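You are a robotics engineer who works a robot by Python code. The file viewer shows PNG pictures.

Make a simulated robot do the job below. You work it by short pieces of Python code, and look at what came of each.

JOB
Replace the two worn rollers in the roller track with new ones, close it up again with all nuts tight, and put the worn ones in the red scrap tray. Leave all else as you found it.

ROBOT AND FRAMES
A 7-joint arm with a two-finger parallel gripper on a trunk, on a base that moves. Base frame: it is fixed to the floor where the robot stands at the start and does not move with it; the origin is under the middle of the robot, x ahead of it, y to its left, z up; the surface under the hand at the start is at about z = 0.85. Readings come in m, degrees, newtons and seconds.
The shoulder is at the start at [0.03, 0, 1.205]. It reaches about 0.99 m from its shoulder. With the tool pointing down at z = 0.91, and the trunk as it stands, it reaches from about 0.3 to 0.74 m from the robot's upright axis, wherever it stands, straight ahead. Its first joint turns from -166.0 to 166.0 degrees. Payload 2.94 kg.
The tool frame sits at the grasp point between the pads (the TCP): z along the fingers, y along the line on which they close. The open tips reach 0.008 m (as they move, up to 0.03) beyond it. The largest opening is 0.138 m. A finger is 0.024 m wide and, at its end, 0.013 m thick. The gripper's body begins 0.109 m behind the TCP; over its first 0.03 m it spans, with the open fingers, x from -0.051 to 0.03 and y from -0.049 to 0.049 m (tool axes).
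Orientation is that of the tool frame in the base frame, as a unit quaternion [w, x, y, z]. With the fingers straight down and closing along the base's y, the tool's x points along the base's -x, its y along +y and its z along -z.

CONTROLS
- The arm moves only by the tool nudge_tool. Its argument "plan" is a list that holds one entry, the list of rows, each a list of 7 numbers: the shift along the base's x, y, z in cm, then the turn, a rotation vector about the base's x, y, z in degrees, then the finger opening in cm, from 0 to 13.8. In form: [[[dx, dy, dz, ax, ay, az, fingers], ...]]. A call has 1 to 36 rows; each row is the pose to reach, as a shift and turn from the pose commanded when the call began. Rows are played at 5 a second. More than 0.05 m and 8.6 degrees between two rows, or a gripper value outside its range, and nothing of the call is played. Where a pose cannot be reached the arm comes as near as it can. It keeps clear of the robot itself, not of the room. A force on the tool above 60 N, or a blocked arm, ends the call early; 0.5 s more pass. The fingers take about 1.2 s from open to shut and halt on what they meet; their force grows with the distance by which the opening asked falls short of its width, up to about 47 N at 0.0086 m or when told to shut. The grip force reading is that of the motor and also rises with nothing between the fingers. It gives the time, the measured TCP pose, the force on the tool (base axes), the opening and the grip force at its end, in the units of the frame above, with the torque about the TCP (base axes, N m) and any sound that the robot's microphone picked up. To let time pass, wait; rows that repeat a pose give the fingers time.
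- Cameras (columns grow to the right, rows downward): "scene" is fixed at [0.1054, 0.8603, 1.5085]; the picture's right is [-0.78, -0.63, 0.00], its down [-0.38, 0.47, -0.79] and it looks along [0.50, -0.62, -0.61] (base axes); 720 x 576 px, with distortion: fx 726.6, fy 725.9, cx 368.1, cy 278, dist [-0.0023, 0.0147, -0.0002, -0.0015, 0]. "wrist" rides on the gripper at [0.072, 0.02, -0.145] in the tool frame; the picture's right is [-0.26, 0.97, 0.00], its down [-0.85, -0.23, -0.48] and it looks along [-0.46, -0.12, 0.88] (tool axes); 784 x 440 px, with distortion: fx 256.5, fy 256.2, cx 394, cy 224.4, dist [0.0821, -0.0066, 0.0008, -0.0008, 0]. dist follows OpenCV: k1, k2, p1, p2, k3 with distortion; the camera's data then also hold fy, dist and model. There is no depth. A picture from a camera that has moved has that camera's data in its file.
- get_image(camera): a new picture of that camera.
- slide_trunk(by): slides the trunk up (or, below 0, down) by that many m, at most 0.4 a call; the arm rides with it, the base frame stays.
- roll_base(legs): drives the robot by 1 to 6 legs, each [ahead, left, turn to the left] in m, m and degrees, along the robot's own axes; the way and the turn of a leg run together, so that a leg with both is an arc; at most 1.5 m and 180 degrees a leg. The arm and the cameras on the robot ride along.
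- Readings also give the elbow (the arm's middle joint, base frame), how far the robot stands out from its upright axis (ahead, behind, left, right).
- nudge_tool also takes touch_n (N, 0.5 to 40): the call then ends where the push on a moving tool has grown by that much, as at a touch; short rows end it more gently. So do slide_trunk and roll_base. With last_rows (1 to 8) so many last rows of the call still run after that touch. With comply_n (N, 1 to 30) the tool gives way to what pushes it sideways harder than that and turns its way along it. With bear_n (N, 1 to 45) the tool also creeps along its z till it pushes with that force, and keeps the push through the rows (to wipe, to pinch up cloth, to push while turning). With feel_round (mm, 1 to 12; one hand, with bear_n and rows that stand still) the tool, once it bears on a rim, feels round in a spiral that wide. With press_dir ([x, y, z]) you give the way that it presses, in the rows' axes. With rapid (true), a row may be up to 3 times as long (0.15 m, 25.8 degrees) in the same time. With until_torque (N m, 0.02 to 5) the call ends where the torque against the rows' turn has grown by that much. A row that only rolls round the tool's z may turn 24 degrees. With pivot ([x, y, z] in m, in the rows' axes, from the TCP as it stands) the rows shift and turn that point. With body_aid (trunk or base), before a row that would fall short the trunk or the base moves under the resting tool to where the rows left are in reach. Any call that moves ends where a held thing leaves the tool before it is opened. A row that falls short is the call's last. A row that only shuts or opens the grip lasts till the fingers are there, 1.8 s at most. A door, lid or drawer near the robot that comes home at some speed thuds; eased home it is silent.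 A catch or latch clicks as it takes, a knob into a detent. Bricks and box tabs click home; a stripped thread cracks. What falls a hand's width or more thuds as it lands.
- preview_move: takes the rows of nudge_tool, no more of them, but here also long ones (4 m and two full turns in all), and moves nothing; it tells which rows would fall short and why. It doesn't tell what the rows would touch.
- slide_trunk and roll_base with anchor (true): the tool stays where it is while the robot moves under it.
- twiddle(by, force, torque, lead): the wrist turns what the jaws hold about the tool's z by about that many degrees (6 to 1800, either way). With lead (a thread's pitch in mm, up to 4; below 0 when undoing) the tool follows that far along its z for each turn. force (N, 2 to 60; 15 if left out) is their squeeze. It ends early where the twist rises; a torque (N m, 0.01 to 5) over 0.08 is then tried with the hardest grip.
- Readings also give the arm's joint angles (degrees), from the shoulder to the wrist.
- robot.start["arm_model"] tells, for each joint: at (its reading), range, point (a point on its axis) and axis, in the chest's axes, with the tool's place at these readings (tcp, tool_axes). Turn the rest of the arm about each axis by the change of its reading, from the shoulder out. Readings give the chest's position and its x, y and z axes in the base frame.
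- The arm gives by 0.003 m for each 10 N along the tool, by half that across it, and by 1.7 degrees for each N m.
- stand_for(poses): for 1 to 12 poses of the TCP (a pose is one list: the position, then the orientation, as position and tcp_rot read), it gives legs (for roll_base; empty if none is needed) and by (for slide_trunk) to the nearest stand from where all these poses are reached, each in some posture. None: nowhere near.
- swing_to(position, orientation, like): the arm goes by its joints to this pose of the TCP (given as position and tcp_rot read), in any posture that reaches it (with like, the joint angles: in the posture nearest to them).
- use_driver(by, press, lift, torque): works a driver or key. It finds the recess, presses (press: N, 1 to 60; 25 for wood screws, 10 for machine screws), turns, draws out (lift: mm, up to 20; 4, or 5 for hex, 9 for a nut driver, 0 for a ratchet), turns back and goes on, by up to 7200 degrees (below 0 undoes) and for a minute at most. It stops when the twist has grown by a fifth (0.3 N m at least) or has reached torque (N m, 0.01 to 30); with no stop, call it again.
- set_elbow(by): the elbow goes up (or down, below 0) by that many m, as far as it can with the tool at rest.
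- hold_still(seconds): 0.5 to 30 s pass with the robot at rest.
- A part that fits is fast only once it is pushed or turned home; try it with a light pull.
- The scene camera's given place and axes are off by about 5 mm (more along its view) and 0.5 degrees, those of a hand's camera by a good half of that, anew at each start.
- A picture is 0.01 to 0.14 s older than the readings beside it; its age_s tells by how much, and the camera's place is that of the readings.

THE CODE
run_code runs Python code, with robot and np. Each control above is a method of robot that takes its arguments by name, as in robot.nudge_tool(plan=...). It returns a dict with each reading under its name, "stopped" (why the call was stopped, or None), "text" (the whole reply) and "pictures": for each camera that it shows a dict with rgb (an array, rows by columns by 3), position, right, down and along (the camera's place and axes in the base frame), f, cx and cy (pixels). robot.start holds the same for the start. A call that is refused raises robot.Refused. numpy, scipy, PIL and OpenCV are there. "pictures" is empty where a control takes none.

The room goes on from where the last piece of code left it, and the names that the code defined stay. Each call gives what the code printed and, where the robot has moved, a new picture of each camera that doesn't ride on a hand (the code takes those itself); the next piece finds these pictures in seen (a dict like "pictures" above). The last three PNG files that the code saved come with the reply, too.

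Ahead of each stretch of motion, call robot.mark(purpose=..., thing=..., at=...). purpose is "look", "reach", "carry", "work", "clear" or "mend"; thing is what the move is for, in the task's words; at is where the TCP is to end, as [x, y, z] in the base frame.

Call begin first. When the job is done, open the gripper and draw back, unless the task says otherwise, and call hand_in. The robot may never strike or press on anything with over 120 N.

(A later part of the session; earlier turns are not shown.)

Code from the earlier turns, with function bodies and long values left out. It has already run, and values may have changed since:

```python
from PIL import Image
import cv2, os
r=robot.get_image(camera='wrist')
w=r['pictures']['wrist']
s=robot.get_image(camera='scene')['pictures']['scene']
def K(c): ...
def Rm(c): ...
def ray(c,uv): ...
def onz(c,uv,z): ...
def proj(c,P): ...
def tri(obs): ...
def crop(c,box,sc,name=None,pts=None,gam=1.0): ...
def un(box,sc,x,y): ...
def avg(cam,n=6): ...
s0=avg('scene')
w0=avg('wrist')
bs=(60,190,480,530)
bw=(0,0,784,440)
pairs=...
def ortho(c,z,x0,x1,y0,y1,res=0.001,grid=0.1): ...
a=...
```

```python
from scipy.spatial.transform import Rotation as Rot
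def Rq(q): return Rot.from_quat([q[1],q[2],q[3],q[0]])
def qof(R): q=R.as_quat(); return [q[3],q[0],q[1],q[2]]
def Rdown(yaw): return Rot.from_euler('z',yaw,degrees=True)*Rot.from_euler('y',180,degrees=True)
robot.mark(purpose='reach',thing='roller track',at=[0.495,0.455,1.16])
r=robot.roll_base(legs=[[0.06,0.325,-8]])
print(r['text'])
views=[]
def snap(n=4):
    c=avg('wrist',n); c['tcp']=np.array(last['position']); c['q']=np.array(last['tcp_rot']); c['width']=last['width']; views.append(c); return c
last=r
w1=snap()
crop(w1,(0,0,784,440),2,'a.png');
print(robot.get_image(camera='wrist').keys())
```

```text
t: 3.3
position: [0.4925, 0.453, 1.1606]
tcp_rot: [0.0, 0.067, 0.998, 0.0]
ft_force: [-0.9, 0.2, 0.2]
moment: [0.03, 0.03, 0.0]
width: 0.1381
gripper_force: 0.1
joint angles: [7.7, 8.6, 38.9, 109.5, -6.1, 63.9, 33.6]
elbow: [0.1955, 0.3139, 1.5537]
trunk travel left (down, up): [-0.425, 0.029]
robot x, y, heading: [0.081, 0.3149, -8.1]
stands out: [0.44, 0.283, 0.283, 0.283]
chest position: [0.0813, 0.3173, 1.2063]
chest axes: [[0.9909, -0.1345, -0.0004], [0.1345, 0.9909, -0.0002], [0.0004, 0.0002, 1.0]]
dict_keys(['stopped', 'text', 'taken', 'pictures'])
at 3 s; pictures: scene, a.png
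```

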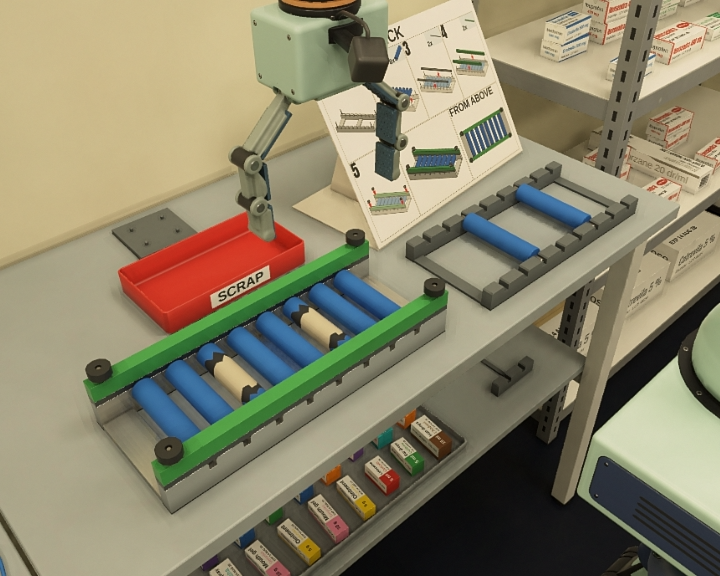

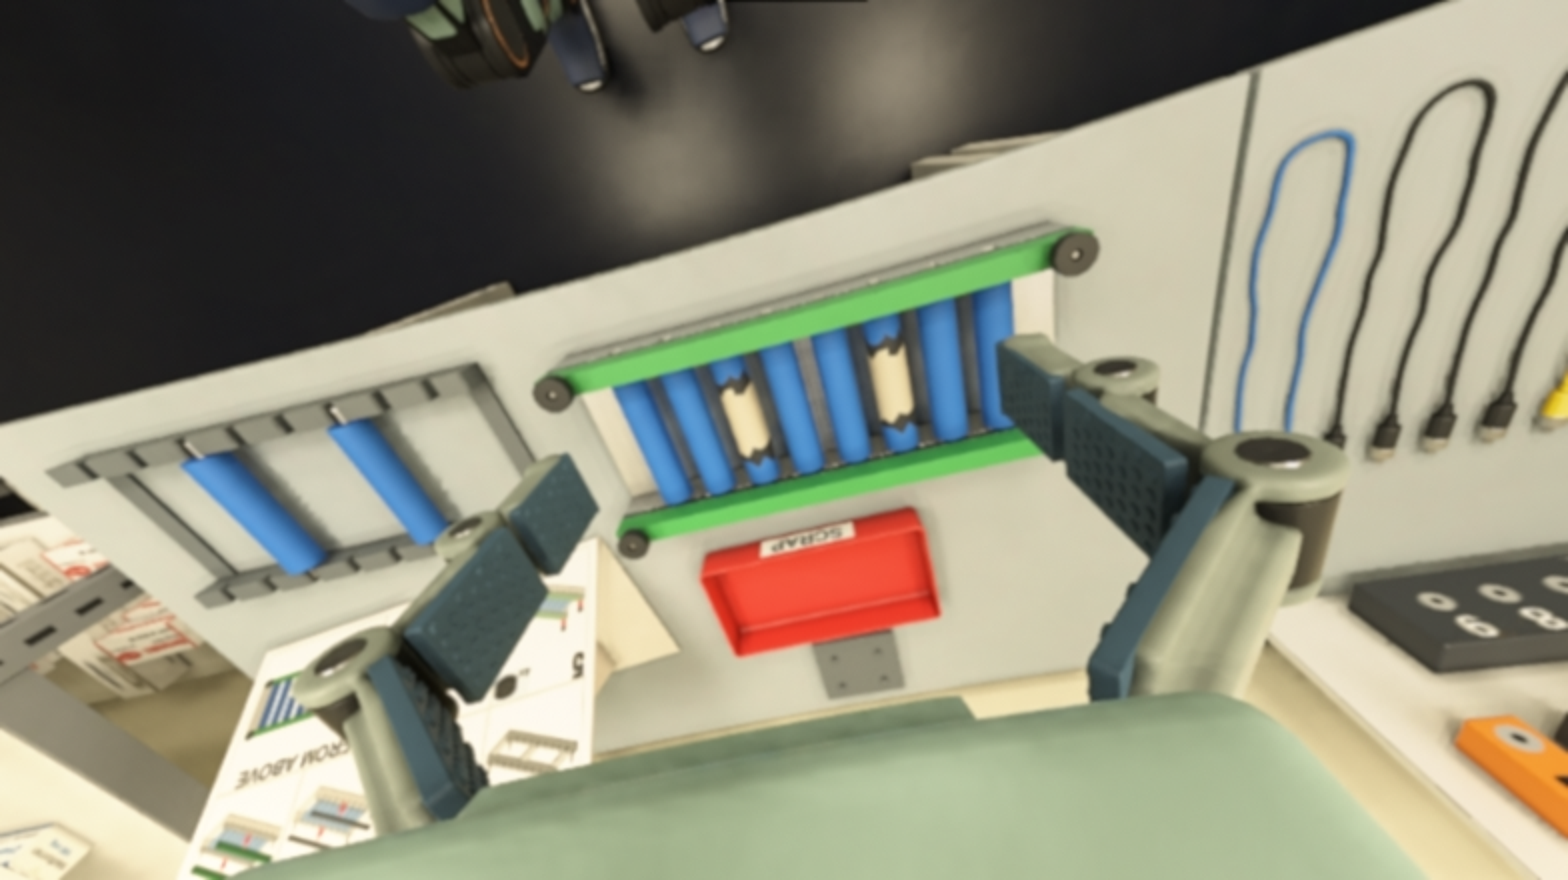

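```python
from scipy.spatial.transform import Slerp
print(last['position'],last['tcp_rot'],w1['position'],w1['right'])
cmd={'p':np.array(last['position'],float),'R':Rq(last['tcp_rot']),'w':13.8}
def yaw_of(R):
    y=R.as_matrix()[:,1]; return np.degrees(np.arctan2(-y[0],y[1]))
def tilt_of(R):
    z=R.as_matrix()[:,2]; return np.degrees(z[:2])
def show(r):
    R=Rq(r['tcp_rot'])
    print('t',r['t'],'pos',r['position'],'yaw %.2f'%yaw_of(R),'tilt',np.round(tilt_of(R),2),'F',r['ft_force'],'M',r['moment'],'w',r['width'],'g',r['gripper_force'],'J',r['joint angles'],'stop:',r['stopped'])
    extra=[l for l in r['text'].split('\n') if l.split(':')[0] not in ('t','position','tcp_rot','ft_force','moment','width','gripper_force','joint angles','elbow','trunk travel left (down, up)','robot x, y, heading','stands out','chest position','chest axes')]
    if extra: print('   ',extra)
def sync():
    cmd['p']=np.array(last['position'],float); cmd['R']=Rq(last['tcp_rot'])
def mkrows(wps,R=None,w=None,v=0.035,va=7.0,rad=0.03,wspan=(0,1),rspan=(0,1),hold=0,nmin=2):
    """smooth path through waypoints (corners rounded), easing in and out"""
    P=[cmd['p']]+[np.array(p,float) for p in wps]
    pts=[P[0]]
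    for i in range(1,len(P)-1):
        a,b,c=P[i-1],P[i],P[i+1]; la=np.linalg.norm(a-b); lc=np.linalg.norm(c-b)
        ra=min(rad,la*0.5); rc=min(rad,lc*0.5)
        p0=b+(a-b)/max(la,1e-9)*ra; p2=b+(c-b)/max(lc,1e-9)*rc
        for t in np.linspace(0,1,12): pts.append((1-t)**2*p0+2*t*(1-t)*b+t*t*p2)
    pts.append(P[-1]); pts=np.array(pts)
    s=np.r_[0,np.cumsum(np.linalg.norm(np.diff(pts,axis=0),axis=1))]; L=s[-1]
    R=cmd['R'] if R is None else R; w=cmd['w'] if w is None else w
    rv=np.degrees((R*cmd['R'].inv()).as_rotvec()); ang=np.linalg.norm(rv)
    n=nmin
    while True:
        k=np.arange(n)+0.5; sp=np.minimum(1,np.minimum(k,n-k)/2.5); u=np.cumsum(sp)/sp.sum()
        du=np.diff(np.r_[0,u]).max()
        if du*L<=v and du*ang/(rspan[1]-rspan[0])<=va: break
        n+=1
    rows=[]
    for ui in u:
        p=np.array([np.interp(ui*L,s,pts[:,j]) for j in range(3)]) if L>1e-9 else P[-1]
        ur=np.clip((ui-rspan[0])/(rspan[1]-rspan[0]),0,1); uw=np.clip((ui-wspan[0])/(wspan[1]-wspan[0]),0,1)
        wi=w if wspan==(0,1) and abs(w-cmd['w'])<2.5 else cmd['w']+(w-cmd['w'])*uw
        rows.append([float(x) for x in np.r_[(p-cmd['p'])*100,rv*ur,wi]])
    rows+= [rows[-1]]*hold
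    return rows,P[-1],R,w
def go(wps,R=None,w=None,opts=None,**kw):
    global last
    rows,p,R,w=mkrows(wps,R,w,**kw)
    r=robot.nudge_tool(plan=[rows],**(opts or {})); last=r
    cmd['w']=w
    if r['stopped']: sync()
    else: cmd['p']=p; cmd['R']=R
    show(r); return r
def prev(wps,R=None,w=None,**kw):
    rows,p,R,w=mkrows(wps,R,w,**kw); print(len(rows),robot.preview_move(plan=[rows])['text'])
w0['tcp']=np.array(robot.start['position']); w0['q']=np.array(robot.start['tcp_rot']); views.insert(0,w0)
prev([[0.542,0.627,1.02]],Rdown(-8),5.0)
robot.mark(purpose='reach',thing='near left nut',at=[0.542,0.627,1.02])
go([[0.535,0.60,1.08],[0.542,0.627,1.02]],Rdown(-8),5.0)
w2=snap(); s2=avg('scene')
crop(w2,(0,0,784,440),2,'a.png');
crop(s2,(60,250,300,530),5,'b.png');
```

```text
[0.4925, 0.453, 1.1606] [0.0, 0.067, 0.998, 0.0] [0.4238 0.482  1.3047] [ 0.3886  0.9214 -0.0011]
9 every row is in reach
t 5.7 pos [0.5414, 0.6276, 1.0201] yaw -7.91 tilt [ 0.09 -0.35] F [-0.5, 0.0, 0.0] M [0.0, 0.0, -0.01] w 0.0504 g 0.0 J [-20.1, 39.6, 34.1, 92.6, -25.8, 55.9, 62.9] stop: None
    ["joints allow a turn about the tool's z of: [170.0, -260.0]"]
at 6 s; pictures: scene, a.png, b.png
```

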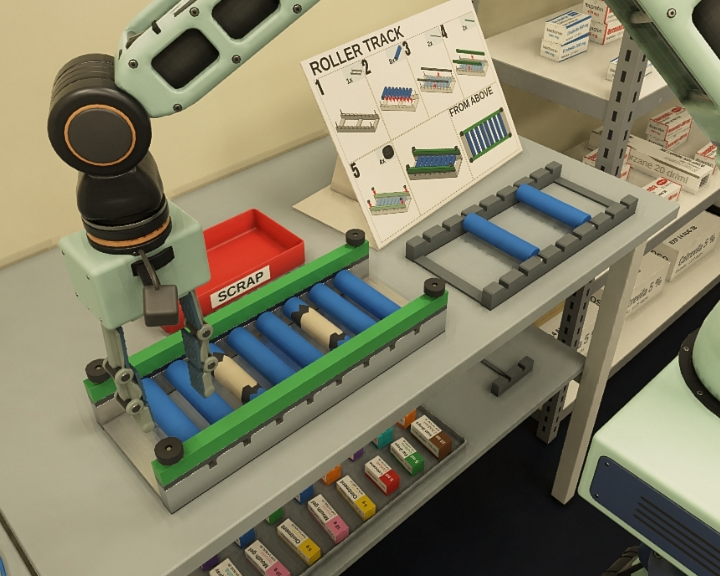

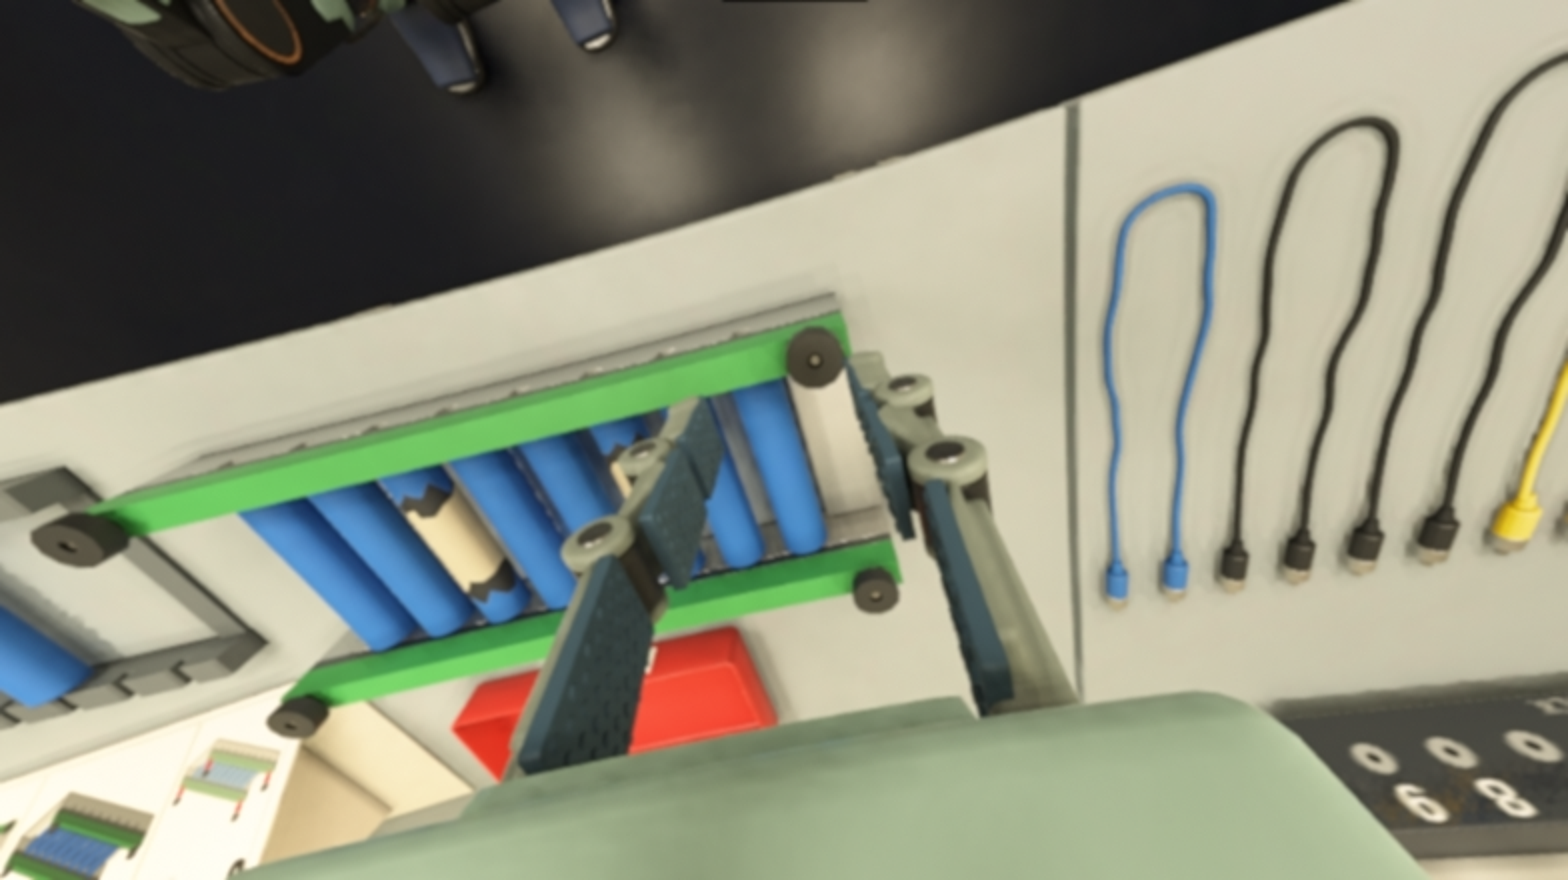

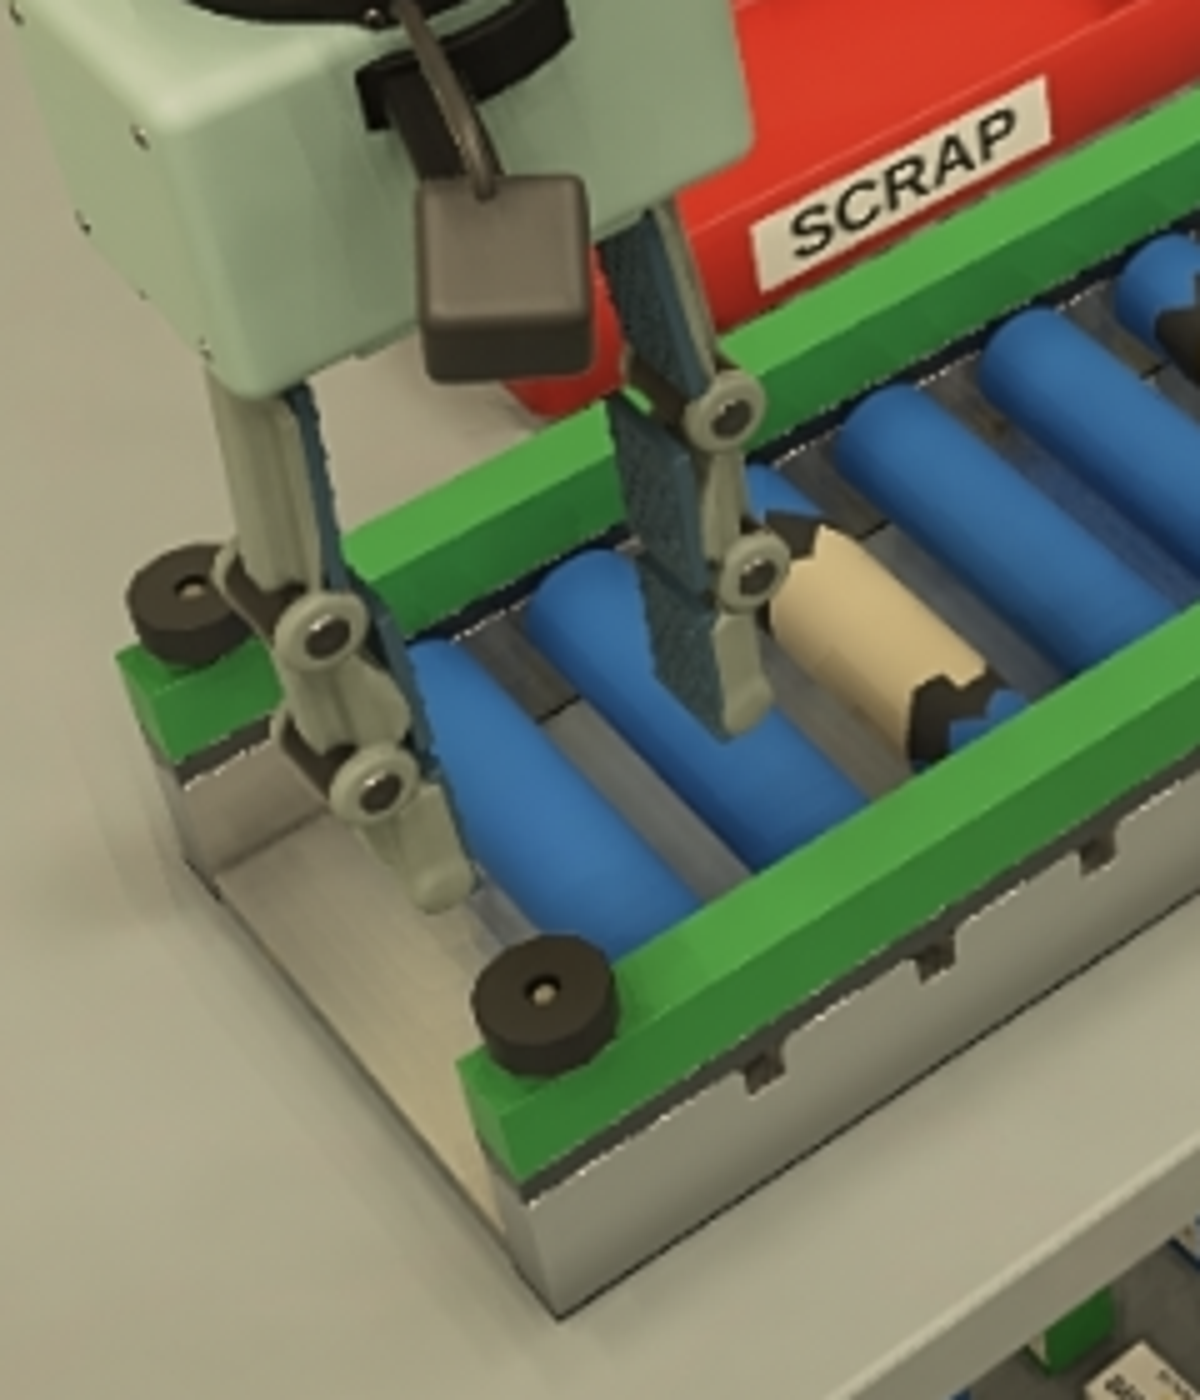

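```python
crop(w2,(330,135,490,285),9,'a.png',gam=0.7)
def tiles(items,half=15,sc=12,ncol=4,name='b.png',gam=0.7):
    T=[];B=[]
    for c,uv in items:
        x,y=int(round(uv[0])),int(round(uv[1])); box=(x-half,y-half,x+half,y+half); B.append(box)
        a=crop(c,box,sc,gam=gam).copy(); a[:2]=255; a[:,:2]=255
        cv2.drawMarker(a,(int(round((uv[0]-box[0]+.5)*sc-.5)),int(round((uv[1]-box[1]+.5)*sc-.5))),(255,0,255),cv2.MARKER_CROSS,10,1)
        T.append(a)
    while len(T)%ncol: T.append(np.zeros_like(T[0]))
    Image.fromarray(np.vstack([np.hstack(T[i:i+ncol]) for i in range(0,len(T),ncol)])).save(name); return B
def brightspot(c,uv,r=2):
    g=c['rgb'].astype(float).mean(2); x,y=int(round(uv[0])),int(round(uv[1]))
    p=cv2.GaussianBlur(g,(0,0),0.6)[y-r:y+r+1,x-r:x+r+1]; j,i=np.unravel_index(p.argmax(),p.shape); x+=i-r;y+=j-r
    p=g[y-2:y+3,x-2:x+3]; q=np.clip(p-(p.max()+np.median(p))/2+ (p.max()-np.median(p))*0.15,0,None)
    yy,xx=np.mgrid[-2:3,-2:3]; return np.array([x+(q*xx).sum()/q.sum(),y+(q*yy).sum()/q.sum()])
nobs={'NL':[(s0,un(bs,4,433,1033)),(w0,un(bw,2,1501,326)),(w1,un(bw,2,1075,254)),(w2,un(bw,2,814,360))],
'FL':[(s0,un(bs,4,153,709)),(w0,un(bw,2,1399,510)),(w2,un(bw,2,876,594))],
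'NR':[(s0,un(bs,4,1498,378)),(w0,un(bw,2,905,399)),(w1,un(bw,2,552,395)),(w2,un(bw,2,68,545))],
'FR':[(s0,un(bs,4,1182,178)),(w0,un(bw,2,909,550)),(w1,un(bw,2,632,545)),(w2,un(bw,2,291,717))]}
for k in nobs: nobs[k]=[(c,brightspot(c,uv)) for c,uv in nobs[k]]
tiles([o for k in ['NL','NR','FR','FL'] for o in nobs[k]],half=20,sc=9)
for k in nobs: print(k,*tri(nobs[k])); print('  w',*tri(nobs[k][1:]))
crop(s2,(110,350,230,470),11,'c.png',gam=0.8);
```

```text
NL [0.5444 0.6319 0.9425] [array([-3. ,  6.6]), array([4.3, 1.8]), array([-0.4,  0.4]), array([-7.3,  2. ])]
  w [0.5476 0.6376 0.9322] [array([-0.8,  0.8]), array([ 0.8, -0.2]), array([-0.6, -0.9])]
FL [0.6911 0.6107 0.9428] [array([-3.4,  6.8]), array([3.2, 1.9]), array([-6.4,  2.5])]
  w [0.6979 0.6173 0.933 ] [array([0.5, 0.9]), array([-0.4, -1.2])]
NR [0.4937 0.2554 0.9396] [array([-2.5,  5.2]), array([-0.1,  1.5]), array([-2. ,  0.8]), array([-7.3,  1.3])]
  w [0.4945 0.2563 0.9355] [array([0.1, 0.7]), array([-0.1, -0. ]), array([-0.2, -1.1])]
FR [0.6431 0.2344 0.9391] [array([-3.3,  5.6]), array([-0.1,  1.6]), array([-1.7,  1. ]), array([-5.5,  1.7])]
  w [0.6453 0.2354 0.9345] [array([0.1, 0.7]), array([0.1, 0. ]), array([-0.1, -1.1])]
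at 6 s; pictures: a.png, b.png, c.png
```

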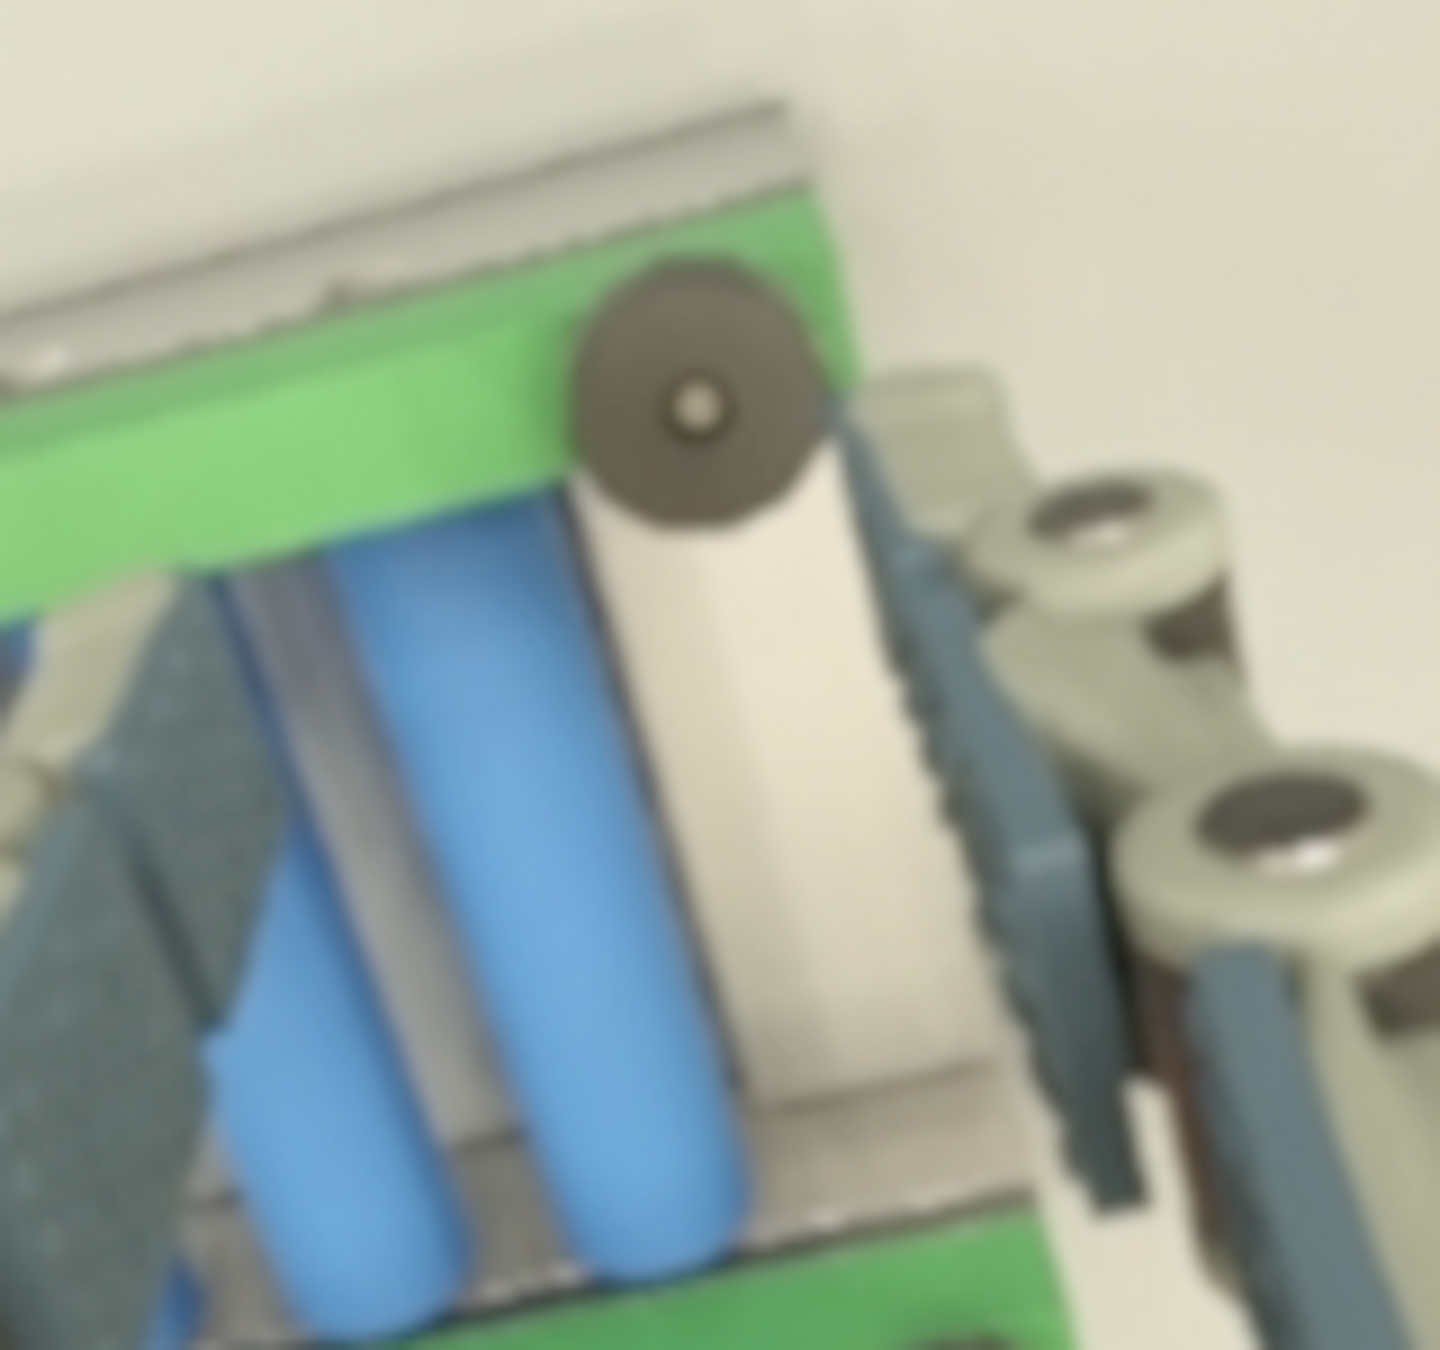

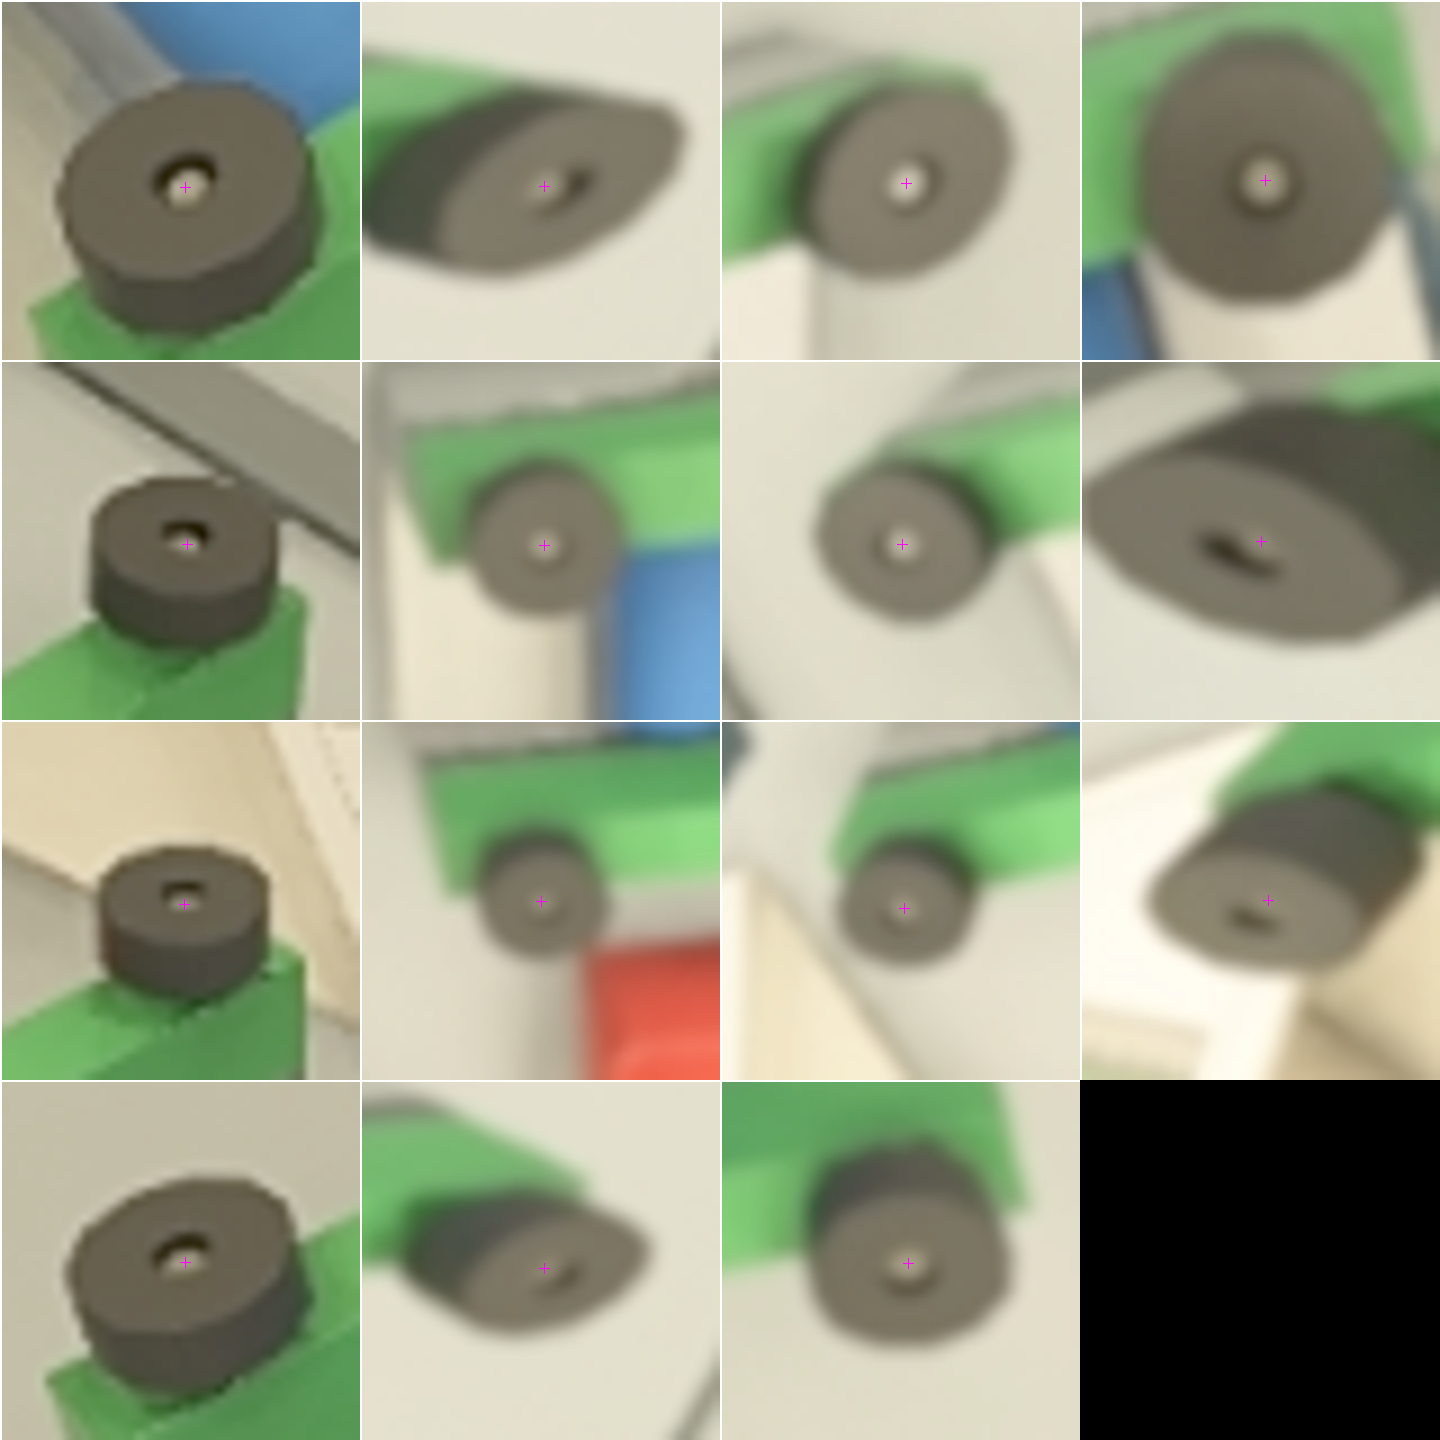

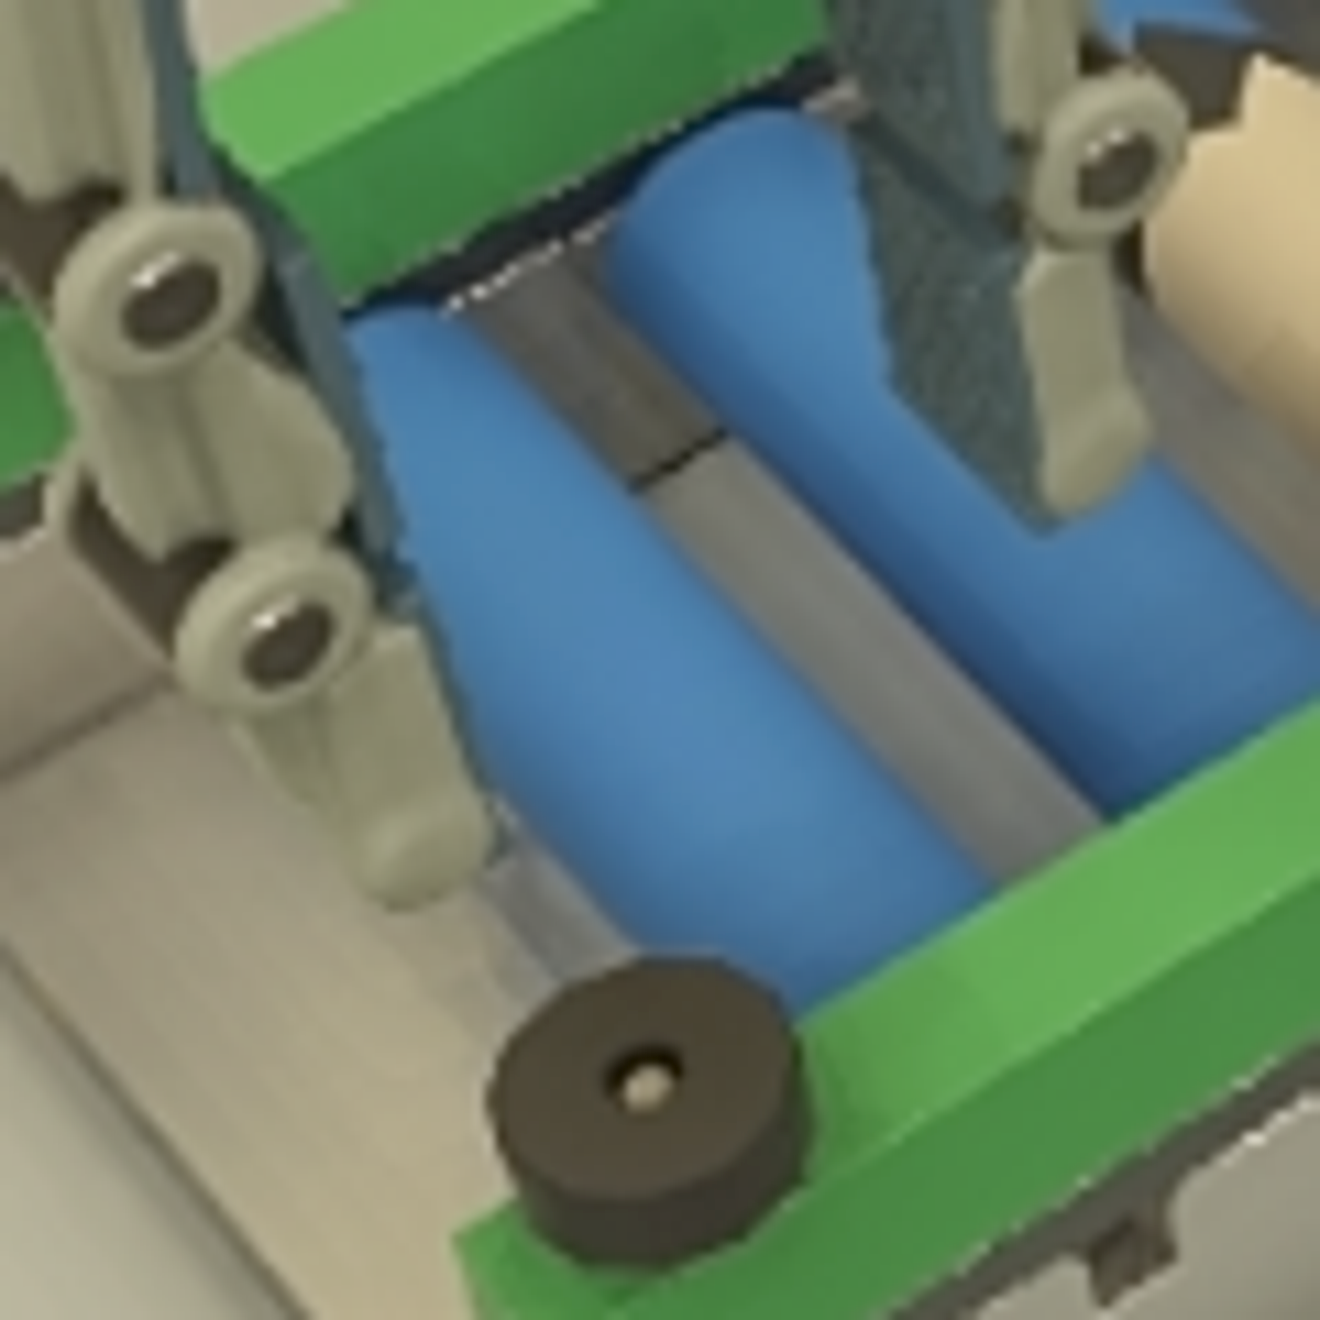

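```python
from scipy.optimize import least_squares
# nominal mount from start picture
Rt0=Rq(robot.start['tcp_rot']).as_matrix()
for c in views:
    Rt=Rq(c['q']).as_matrix(); print(Rt.T@(c['position']-c['tcp']), (Rm(c)@Rt).ravel())
Mpos=np.mean([Rq(c['q']).as_matrix().T@(c['position']-c['tcp']) for c in views],0)
Mrot=Rot.from_matrix([Rm(c)@Rq(c['q']).as_matrix() for c in views]).mean().as_matrix()  # rows cam axes in tool
def toolR(c): return Rm(c).T@Mrot
CAL={'w':np.zeros(6),'s':np.zeros(6)}
def fix(c,cal=None):
    cal=cal or CAL; d=dict(c)
    if c['f']<400:
        k=cal['w']; Rt=toolR(c); d['position']=c['tcp']+Rt@(Mpos+k[:3]); R=Mrot@Rot.from_rotvec(k[3:]).as_matrix().T@Rt.T
    else:
        k=cal['s']; d['position']=c['position']+k[:3]; R=Rm(c)@Rot.from_rotvec(k[3:]).as_matrix().T
    d['right'],d['down'],d['along']=R; return d
tc={'NL':[(185,179),(202,188),(190,183),(185,184)],'NR':[(185,178),(184,186),(178,186),(164,189)],'FR':[(184,175),(183,183),(183,192),(176,191)],'FL':[(182,172),(197,191),(189,190)]}
OB=[]
for k in nobs:
    for (c,uv),t in zip(nobs[k],tc[k]): OB.append((c,k,un((round(uv[0])-20,round(uv[1])-20),9,*t),0.3))
s1=dict(s0)
a=crop(w2,(270,180,370,290),12,'a.png',gam=0.7)
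T=[crop(w1,(140,210,310,360),5,gam=.7),crop(w1,(490,150,680,300),5,gam=.7)]
Image.fromarray(np.hstack(T)).save('b.png')
crop(s0,(500,0,640,175),8,'c.png',gam=.8);
```

```text
[ 0.0707  0.0193 -0.1453] [-0.2626  0.9649 -0.0018 -0.8486 -0.2318 -0.4756 -0.4593 -0.1233  0.8797]
[ 0.072   0.0196 -0.1441] [-0.2619  0.9651  0.0011 -0.8484 -0.2297 -0.477  -0.4601 -0.1259  0.8789]
[ 0.0729  0.0193 -0.1457] [-0.2604  0.9655 -0.0031 -0.8496 -0.2307 -0.4743 -0.4586 -0.1209  0.8804]
at 6 s; pictures: a.png, b.png, c.png
```

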